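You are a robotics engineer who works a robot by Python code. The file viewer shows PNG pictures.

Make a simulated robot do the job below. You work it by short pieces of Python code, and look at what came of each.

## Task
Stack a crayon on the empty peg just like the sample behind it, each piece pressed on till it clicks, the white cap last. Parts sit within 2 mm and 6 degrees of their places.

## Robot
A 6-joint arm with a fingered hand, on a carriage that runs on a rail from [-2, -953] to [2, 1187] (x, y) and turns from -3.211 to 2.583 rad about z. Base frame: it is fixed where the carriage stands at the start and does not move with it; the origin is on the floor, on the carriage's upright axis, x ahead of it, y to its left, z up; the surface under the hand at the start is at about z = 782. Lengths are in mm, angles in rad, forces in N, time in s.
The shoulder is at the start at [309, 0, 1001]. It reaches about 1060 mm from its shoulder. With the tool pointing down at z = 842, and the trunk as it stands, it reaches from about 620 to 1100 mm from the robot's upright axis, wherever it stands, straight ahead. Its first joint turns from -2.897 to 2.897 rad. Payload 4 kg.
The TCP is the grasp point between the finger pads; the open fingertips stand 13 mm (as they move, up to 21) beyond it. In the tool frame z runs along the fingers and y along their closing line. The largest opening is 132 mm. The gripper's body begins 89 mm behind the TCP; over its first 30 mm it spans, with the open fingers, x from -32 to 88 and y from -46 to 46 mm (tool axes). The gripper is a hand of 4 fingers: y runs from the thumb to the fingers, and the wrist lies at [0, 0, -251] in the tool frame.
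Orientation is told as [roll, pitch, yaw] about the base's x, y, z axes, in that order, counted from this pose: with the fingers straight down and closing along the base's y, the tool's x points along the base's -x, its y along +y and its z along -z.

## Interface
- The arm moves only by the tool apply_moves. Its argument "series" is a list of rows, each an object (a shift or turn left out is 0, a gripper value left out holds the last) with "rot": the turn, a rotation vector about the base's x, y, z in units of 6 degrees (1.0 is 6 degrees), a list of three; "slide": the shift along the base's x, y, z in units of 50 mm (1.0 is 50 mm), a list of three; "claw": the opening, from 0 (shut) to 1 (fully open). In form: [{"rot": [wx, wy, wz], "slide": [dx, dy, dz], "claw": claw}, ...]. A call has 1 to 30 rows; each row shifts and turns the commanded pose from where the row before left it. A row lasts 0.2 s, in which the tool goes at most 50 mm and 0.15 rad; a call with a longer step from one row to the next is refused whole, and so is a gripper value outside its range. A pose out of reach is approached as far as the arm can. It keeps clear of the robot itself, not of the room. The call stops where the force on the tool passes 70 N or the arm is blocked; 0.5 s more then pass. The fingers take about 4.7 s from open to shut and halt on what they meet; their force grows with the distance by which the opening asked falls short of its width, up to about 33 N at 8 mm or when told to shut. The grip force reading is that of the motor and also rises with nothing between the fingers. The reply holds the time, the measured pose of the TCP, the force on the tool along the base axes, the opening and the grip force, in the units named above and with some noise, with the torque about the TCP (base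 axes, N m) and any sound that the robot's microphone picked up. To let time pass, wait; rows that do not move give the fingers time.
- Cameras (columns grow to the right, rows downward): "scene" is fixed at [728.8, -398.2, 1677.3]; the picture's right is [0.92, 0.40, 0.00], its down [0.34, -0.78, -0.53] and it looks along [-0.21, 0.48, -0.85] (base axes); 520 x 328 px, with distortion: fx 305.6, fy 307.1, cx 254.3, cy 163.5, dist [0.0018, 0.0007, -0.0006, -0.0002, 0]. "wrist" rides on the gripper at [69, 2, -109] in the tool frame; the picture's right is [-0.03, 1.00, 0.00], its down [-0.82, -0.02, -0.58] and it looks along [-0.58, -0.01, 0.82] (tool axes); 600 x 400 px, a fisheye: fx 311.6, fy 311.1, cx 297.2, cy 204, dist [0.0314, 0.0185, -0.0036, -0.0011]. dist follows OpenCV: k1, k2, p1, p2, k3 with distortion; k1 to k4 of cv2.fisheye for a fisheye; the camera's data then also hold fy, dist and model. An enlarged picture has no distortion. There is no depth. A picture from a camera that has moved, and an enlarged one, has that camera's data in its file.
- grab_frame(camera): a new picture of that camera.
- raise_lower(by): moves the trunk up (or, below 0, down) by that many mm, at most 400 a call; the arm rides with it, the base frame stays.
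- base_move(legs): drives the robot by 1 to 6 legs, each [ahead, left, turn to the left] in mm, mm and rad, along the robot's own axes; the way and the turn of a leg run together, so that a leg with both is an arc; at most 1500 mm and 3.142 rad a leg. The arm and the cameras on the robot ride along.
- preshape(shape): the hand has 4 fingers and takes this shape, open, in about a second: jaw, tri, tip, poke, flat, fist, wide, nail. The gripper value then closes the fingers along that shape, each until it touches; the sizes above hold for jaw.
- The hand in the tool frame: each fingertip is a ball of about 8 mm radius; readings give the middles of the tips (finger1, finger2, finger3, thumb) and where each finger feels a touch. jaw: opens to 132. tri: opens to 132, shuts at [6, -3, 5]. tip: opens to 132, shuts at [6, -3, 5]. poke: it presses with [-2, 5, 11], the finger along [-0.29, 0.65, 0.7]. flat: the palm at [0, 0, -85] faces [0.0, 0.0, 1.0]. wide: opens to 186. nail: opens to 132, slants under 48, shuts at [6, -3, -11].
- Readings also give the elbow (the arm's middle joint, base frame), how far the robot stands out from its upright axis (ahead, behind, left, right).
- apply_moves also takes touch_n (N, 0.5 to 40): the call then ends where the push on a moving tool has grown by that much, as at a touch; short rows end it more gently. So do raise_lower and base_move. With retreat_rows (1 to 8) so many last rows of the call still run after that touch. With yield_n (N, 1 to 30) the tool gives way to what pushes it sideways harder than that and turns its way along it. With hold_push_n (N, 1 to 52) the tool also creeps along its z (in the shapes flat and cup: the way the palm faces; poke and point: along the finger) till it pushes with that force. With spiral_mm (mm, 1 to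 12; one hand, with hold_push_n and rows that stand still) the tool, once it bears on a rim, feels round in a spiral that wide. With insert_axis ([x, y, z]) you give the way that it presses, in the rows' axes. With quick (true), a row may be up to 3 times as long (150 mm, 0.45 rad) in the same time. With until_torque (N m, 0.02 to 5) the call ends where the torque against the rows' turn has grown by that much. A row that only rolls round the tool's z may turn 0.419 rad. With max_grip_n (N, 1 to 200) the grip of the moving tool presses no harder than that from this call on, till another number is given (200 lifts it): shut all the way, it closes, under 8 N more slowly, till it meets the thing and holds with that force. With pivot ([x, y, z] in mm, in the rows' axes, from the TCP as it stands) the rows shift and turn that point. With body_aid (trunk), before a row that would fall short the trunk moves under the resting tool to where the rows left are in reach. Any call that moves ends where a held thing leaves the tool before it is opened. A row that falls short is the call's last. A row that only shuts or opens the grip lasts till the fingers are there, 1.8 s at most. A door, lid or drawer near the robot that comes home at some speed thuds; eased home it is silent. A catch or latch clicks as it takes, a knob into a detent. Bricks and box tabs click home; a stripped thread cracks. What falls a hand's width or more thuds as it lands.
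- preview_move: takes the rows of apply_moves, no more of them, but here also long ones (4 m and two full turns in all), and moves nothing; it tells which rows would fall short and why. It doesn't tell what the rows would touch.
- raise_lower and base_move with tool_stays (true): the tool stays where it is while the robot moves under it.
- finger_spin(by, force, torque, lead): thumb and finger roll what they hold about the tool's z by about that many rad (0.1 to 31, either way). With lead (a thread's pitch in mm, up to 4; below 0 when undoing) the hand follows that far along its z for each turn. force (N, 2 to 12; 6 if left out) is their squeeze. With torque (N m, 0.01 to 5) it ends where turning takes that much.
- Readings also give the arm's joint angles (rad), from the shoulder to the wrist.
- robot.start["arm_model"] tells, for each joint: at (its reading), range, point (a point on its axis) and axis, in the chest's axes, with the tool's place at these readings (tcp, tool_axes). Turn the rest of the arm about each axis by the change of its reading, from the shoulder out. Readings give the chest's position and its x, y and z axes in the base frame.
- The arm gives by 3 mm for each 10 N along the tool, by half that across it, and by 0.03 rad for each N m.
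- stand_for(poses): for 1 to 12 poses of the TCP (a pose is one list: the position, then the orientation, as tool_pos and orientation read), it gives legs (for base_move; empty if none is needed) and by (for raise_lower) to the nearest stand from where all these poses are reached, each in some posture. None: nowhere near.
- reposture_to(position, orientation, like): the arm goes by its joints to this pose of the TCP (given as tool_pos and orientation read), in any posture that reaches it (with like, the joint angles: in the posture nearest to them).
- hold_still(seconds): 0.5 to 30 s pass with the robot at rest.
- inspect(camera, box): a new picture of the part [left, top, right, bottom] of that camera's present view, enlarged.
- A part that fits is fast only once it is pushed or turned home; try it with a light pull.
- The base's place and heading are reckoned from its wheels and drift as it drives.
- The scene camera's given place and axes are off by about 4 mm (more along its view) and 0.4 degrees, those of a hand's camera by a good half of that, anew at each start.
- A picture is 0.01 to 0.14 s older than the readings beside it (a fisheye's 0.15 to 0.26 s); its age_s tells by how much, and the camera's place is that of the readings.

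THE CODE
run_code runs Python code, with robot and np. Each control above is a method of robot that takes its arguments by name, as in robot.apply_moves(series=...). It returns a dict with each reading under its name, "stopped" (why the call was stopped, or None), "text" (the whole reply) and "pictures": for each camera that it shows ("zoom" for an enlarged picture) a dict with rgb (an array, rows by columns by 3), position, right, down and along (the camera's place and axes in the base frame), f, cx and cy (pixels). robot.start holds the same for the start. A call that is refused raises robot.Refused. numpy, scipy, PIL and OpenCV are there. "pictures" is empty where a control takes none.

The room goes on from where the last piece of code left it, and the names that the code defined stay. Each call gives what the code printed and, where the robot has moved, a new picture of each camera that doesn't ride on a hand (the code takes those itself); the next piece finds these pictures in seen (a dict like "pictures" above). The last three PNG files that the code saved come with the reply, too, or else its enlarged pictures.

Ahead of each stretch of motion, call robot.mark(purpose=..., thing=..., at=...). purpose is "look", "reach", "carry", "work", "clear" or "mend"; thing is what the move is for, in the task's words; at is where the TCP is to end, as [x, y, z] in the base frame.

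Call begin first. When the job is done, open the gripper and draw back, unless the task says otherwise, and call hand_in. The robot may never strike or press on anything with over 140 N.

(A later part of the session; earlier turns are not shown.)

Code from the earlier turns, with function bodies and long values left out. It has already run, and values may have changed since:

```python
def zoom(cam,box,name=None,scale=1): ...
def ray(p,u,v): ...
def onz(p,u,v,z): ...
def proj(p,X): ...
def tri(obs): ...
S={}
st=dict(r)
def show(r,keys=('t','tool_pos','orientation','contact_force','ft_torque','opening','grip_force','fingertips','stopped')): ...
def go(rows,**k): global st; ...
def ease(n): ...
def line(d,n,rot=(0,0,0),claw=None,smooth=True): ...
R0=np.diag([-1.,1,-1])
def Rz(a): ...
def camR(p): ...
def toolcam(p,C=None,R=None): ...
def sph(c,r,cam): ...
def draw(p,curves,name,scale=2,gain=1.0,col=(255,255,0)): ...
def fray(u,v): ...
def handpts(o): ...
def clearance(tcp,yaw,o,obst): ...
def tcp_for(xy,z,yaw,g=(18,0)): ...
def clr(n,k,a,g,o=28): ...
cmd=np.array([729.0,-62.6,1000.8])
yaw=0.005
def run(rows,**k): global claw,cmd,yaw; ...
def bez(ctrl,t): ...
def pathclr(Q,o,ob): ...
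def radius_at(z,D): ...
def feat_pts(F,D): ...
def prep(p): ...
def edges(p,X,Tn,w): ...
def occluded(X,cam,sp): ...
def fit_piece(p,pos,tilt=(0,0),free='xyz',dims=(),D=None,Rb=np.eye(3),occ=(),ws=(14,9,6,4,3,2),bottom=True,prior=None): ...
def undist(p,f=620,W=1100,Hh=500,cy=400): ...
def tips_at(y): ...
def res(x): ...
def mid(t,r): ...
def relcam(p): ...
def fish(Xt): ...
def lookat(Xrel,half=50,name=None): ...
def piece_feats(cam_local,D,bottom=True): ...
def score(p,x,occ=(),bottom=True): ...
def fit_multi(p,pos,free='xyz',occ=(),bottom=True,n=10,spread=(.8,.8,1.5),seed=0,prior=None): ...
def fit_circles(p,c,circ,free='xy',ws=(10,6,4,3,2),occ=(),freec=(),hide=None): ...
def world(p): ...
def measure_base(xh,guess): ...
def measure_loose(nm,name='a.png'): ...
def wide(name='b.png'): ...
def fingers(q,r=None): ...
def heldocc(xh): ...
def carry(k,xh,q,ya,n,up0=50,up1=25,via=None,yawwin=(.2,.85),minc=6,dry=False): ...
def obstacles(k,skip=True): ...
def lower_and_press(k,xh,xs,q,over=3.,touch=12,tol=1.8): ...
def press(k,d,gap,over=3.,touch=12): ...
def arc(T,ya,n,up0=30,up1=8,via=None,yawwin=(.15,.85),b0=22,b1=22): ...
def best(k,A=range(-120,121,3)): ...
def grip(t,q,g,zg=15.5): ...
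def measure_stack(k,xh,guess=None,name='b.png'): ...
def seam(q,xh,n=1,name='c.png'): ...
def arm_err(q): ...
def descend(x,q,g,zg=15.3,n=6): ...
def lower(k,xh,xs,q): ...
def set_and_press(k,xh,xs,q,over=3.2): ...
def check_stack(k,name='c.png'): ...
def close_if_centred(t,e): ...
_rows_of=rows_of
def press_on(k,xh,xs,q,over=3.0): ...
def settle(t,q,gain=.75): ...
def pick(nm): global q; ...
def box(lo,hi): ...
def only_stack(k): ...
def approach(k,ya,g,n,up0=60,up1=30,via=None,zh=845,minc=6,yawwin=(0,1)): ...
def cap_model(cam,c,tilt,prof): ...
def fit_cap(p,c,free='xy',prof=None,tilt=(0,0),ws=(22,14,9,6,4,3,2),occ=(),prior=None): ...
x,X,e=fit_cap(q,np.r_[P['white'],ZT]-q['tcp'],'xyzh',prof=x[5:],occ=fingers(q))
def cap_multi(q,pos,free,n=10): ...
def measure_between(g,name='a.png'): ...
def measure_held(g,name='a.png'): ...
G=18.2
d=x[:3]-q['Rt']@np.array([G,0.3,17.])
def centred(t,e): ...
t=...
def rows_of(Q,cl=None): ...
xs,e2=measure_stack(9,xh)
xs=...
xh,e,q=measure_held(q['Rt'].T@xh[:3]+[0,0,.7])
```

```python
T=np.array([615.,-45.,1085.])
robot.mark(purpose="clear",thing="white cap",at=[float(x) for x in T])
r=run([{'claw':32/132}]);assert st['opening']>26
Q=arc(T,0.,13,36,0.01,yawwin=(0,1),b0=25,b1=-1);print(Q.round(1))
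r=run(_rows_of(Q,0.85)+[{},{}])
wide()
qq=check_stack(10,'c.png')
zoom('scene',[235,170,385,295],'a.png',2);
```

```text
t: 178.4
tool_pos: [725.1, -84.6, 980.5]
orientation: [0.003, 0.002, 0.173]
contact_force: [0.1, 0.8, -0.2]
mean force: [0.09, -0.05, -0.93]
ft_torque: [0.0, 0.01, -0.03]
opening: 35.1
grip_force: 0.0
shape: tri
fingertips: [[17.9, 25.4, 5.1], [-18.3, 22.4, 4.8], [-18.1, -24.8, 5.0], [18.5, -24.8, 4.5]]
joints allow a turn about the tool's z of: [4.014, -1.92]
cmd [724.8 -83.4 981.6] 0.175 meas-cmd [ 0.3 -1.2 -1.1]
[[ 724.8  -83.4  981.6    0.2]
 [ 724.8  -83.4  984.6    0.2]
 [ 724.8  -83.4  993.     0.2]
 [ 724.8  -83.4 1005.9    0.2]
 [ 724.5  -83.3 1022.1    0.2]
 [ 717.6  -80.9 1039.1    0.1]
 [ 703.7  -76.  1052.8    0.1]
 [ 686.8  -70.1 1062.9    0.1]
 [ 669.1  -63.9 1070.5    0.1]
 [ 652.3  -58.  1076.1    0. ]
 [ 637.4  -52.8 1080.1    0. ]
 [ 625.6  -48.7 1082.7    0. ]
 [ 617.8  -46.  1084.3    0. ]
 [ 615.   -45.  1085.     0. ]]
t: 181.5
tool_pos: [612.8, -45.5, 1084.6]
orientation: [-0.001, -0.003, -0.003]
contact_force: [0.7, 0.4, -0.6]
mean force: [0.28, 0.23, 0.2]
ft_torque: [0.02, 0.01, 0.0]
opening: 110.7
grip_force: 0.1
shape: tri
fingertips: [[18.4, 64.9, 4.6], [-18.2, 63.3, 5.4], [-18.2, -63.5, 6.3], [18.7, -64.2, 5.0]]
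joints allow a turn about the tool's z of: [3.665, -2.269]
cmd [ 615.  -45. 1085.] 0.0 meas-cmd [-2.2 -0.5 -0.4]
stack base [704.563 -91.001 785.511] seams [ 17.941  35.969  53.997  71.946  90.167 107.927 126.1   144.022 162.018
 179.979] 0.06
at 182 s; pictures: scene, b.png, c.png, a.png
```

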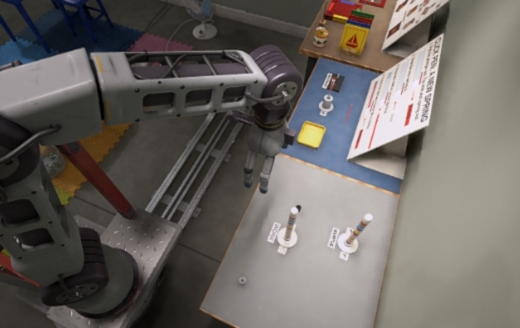

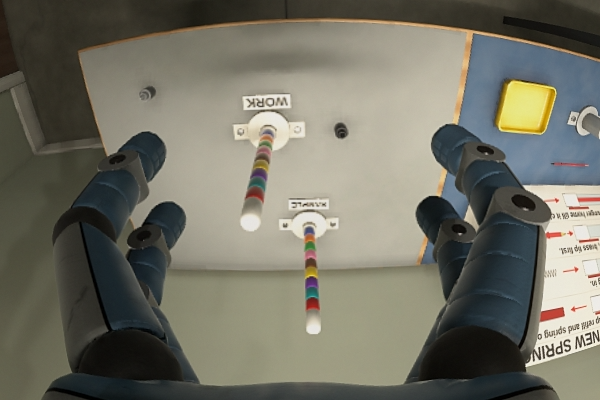

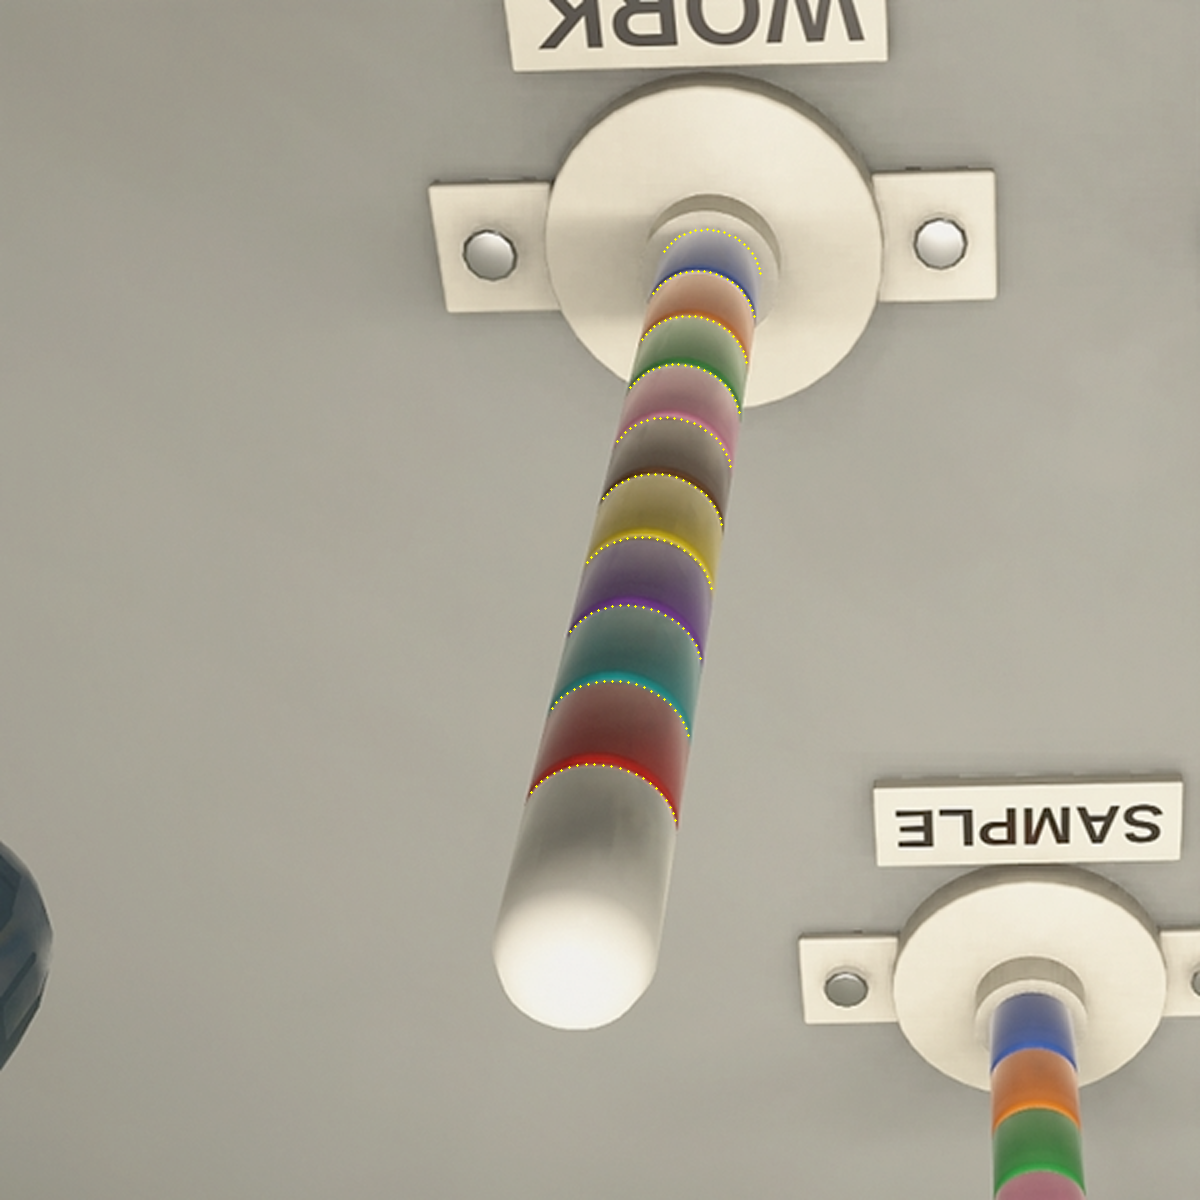

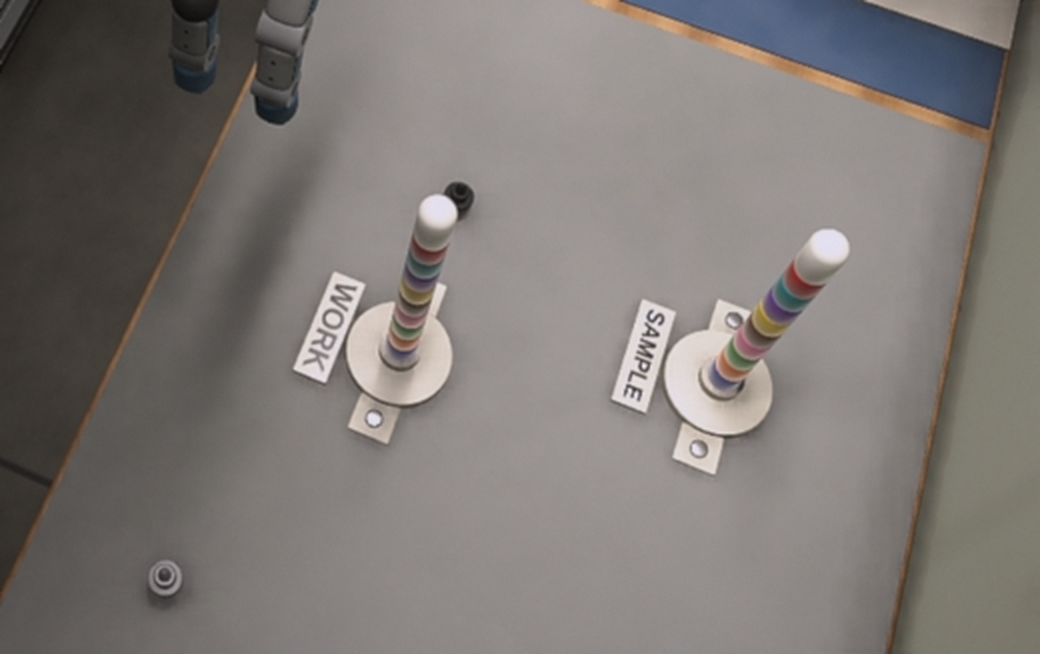

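```python
for nm,bx,fn in (('peg',[255,198,335,250],'a.png'),('sample',[320,205,400,257],'b.png')):
    z=zoom('scene',bx)
    b,Xb,e=fit_circles(z,np.r_[S[nm],782],[(29.8,7.6,3.1)],ws=(5,3,2))
    c,Xc,e2=fit_cap(z,np.r_[b[:2],962],'xy',ws=(6,4,3,2));draw(z,[Xb,Xc],fn)
    print(nm,'cap minus base',c[:2]-b[:2],e,e2)
for n,bx in (('gray',[225,260,285,300]),('black',[270,190,330,228])):
    z=zoom('scene',bx);x,X,e=fit_piece(z,np.r_[S[n],782],free='xy',ws=(4,3,2));print(n,'moved',x[:2]-S[n])
```

```text
peg cap minus base [-0.344  0.85 ] 0.04 0.81
sample cap minus base [-0.534  0.553] 0.04 0.78
gray moved [-0.086  0.19 ]
black moved [0.025 0.615]
at 182 s; pictures: a.png, b.png
```

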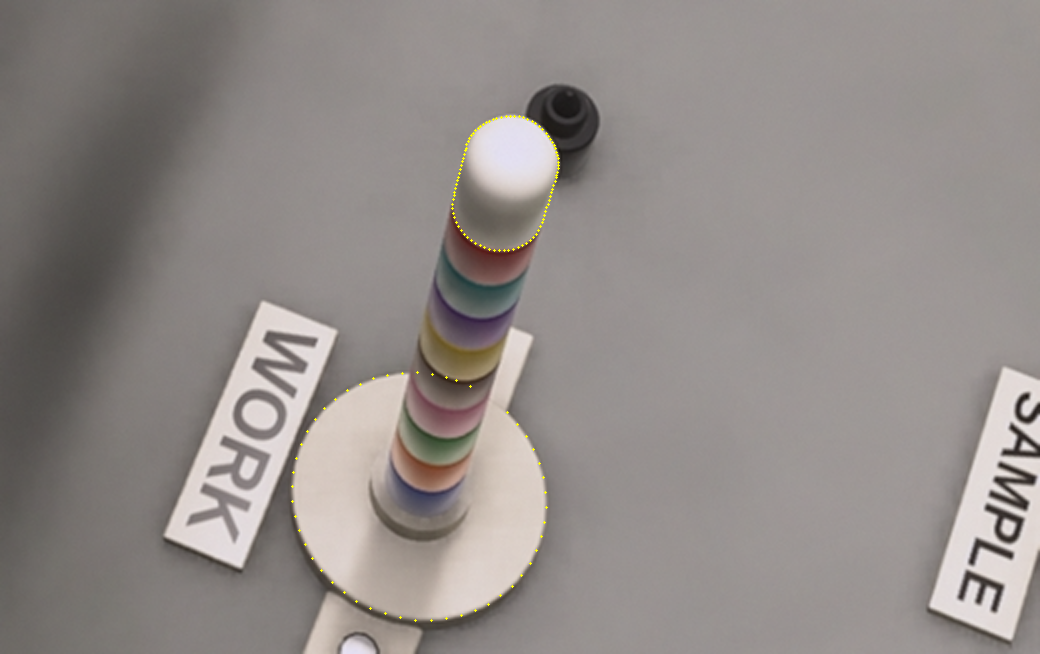

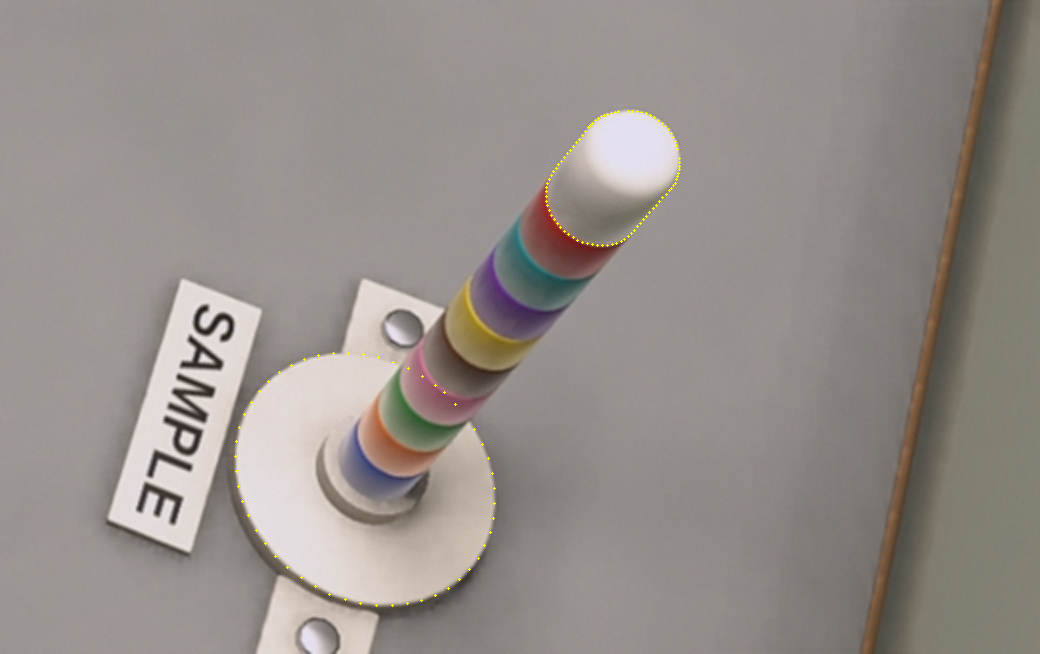

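Request:
hand_in()

```text
Handed in.
```

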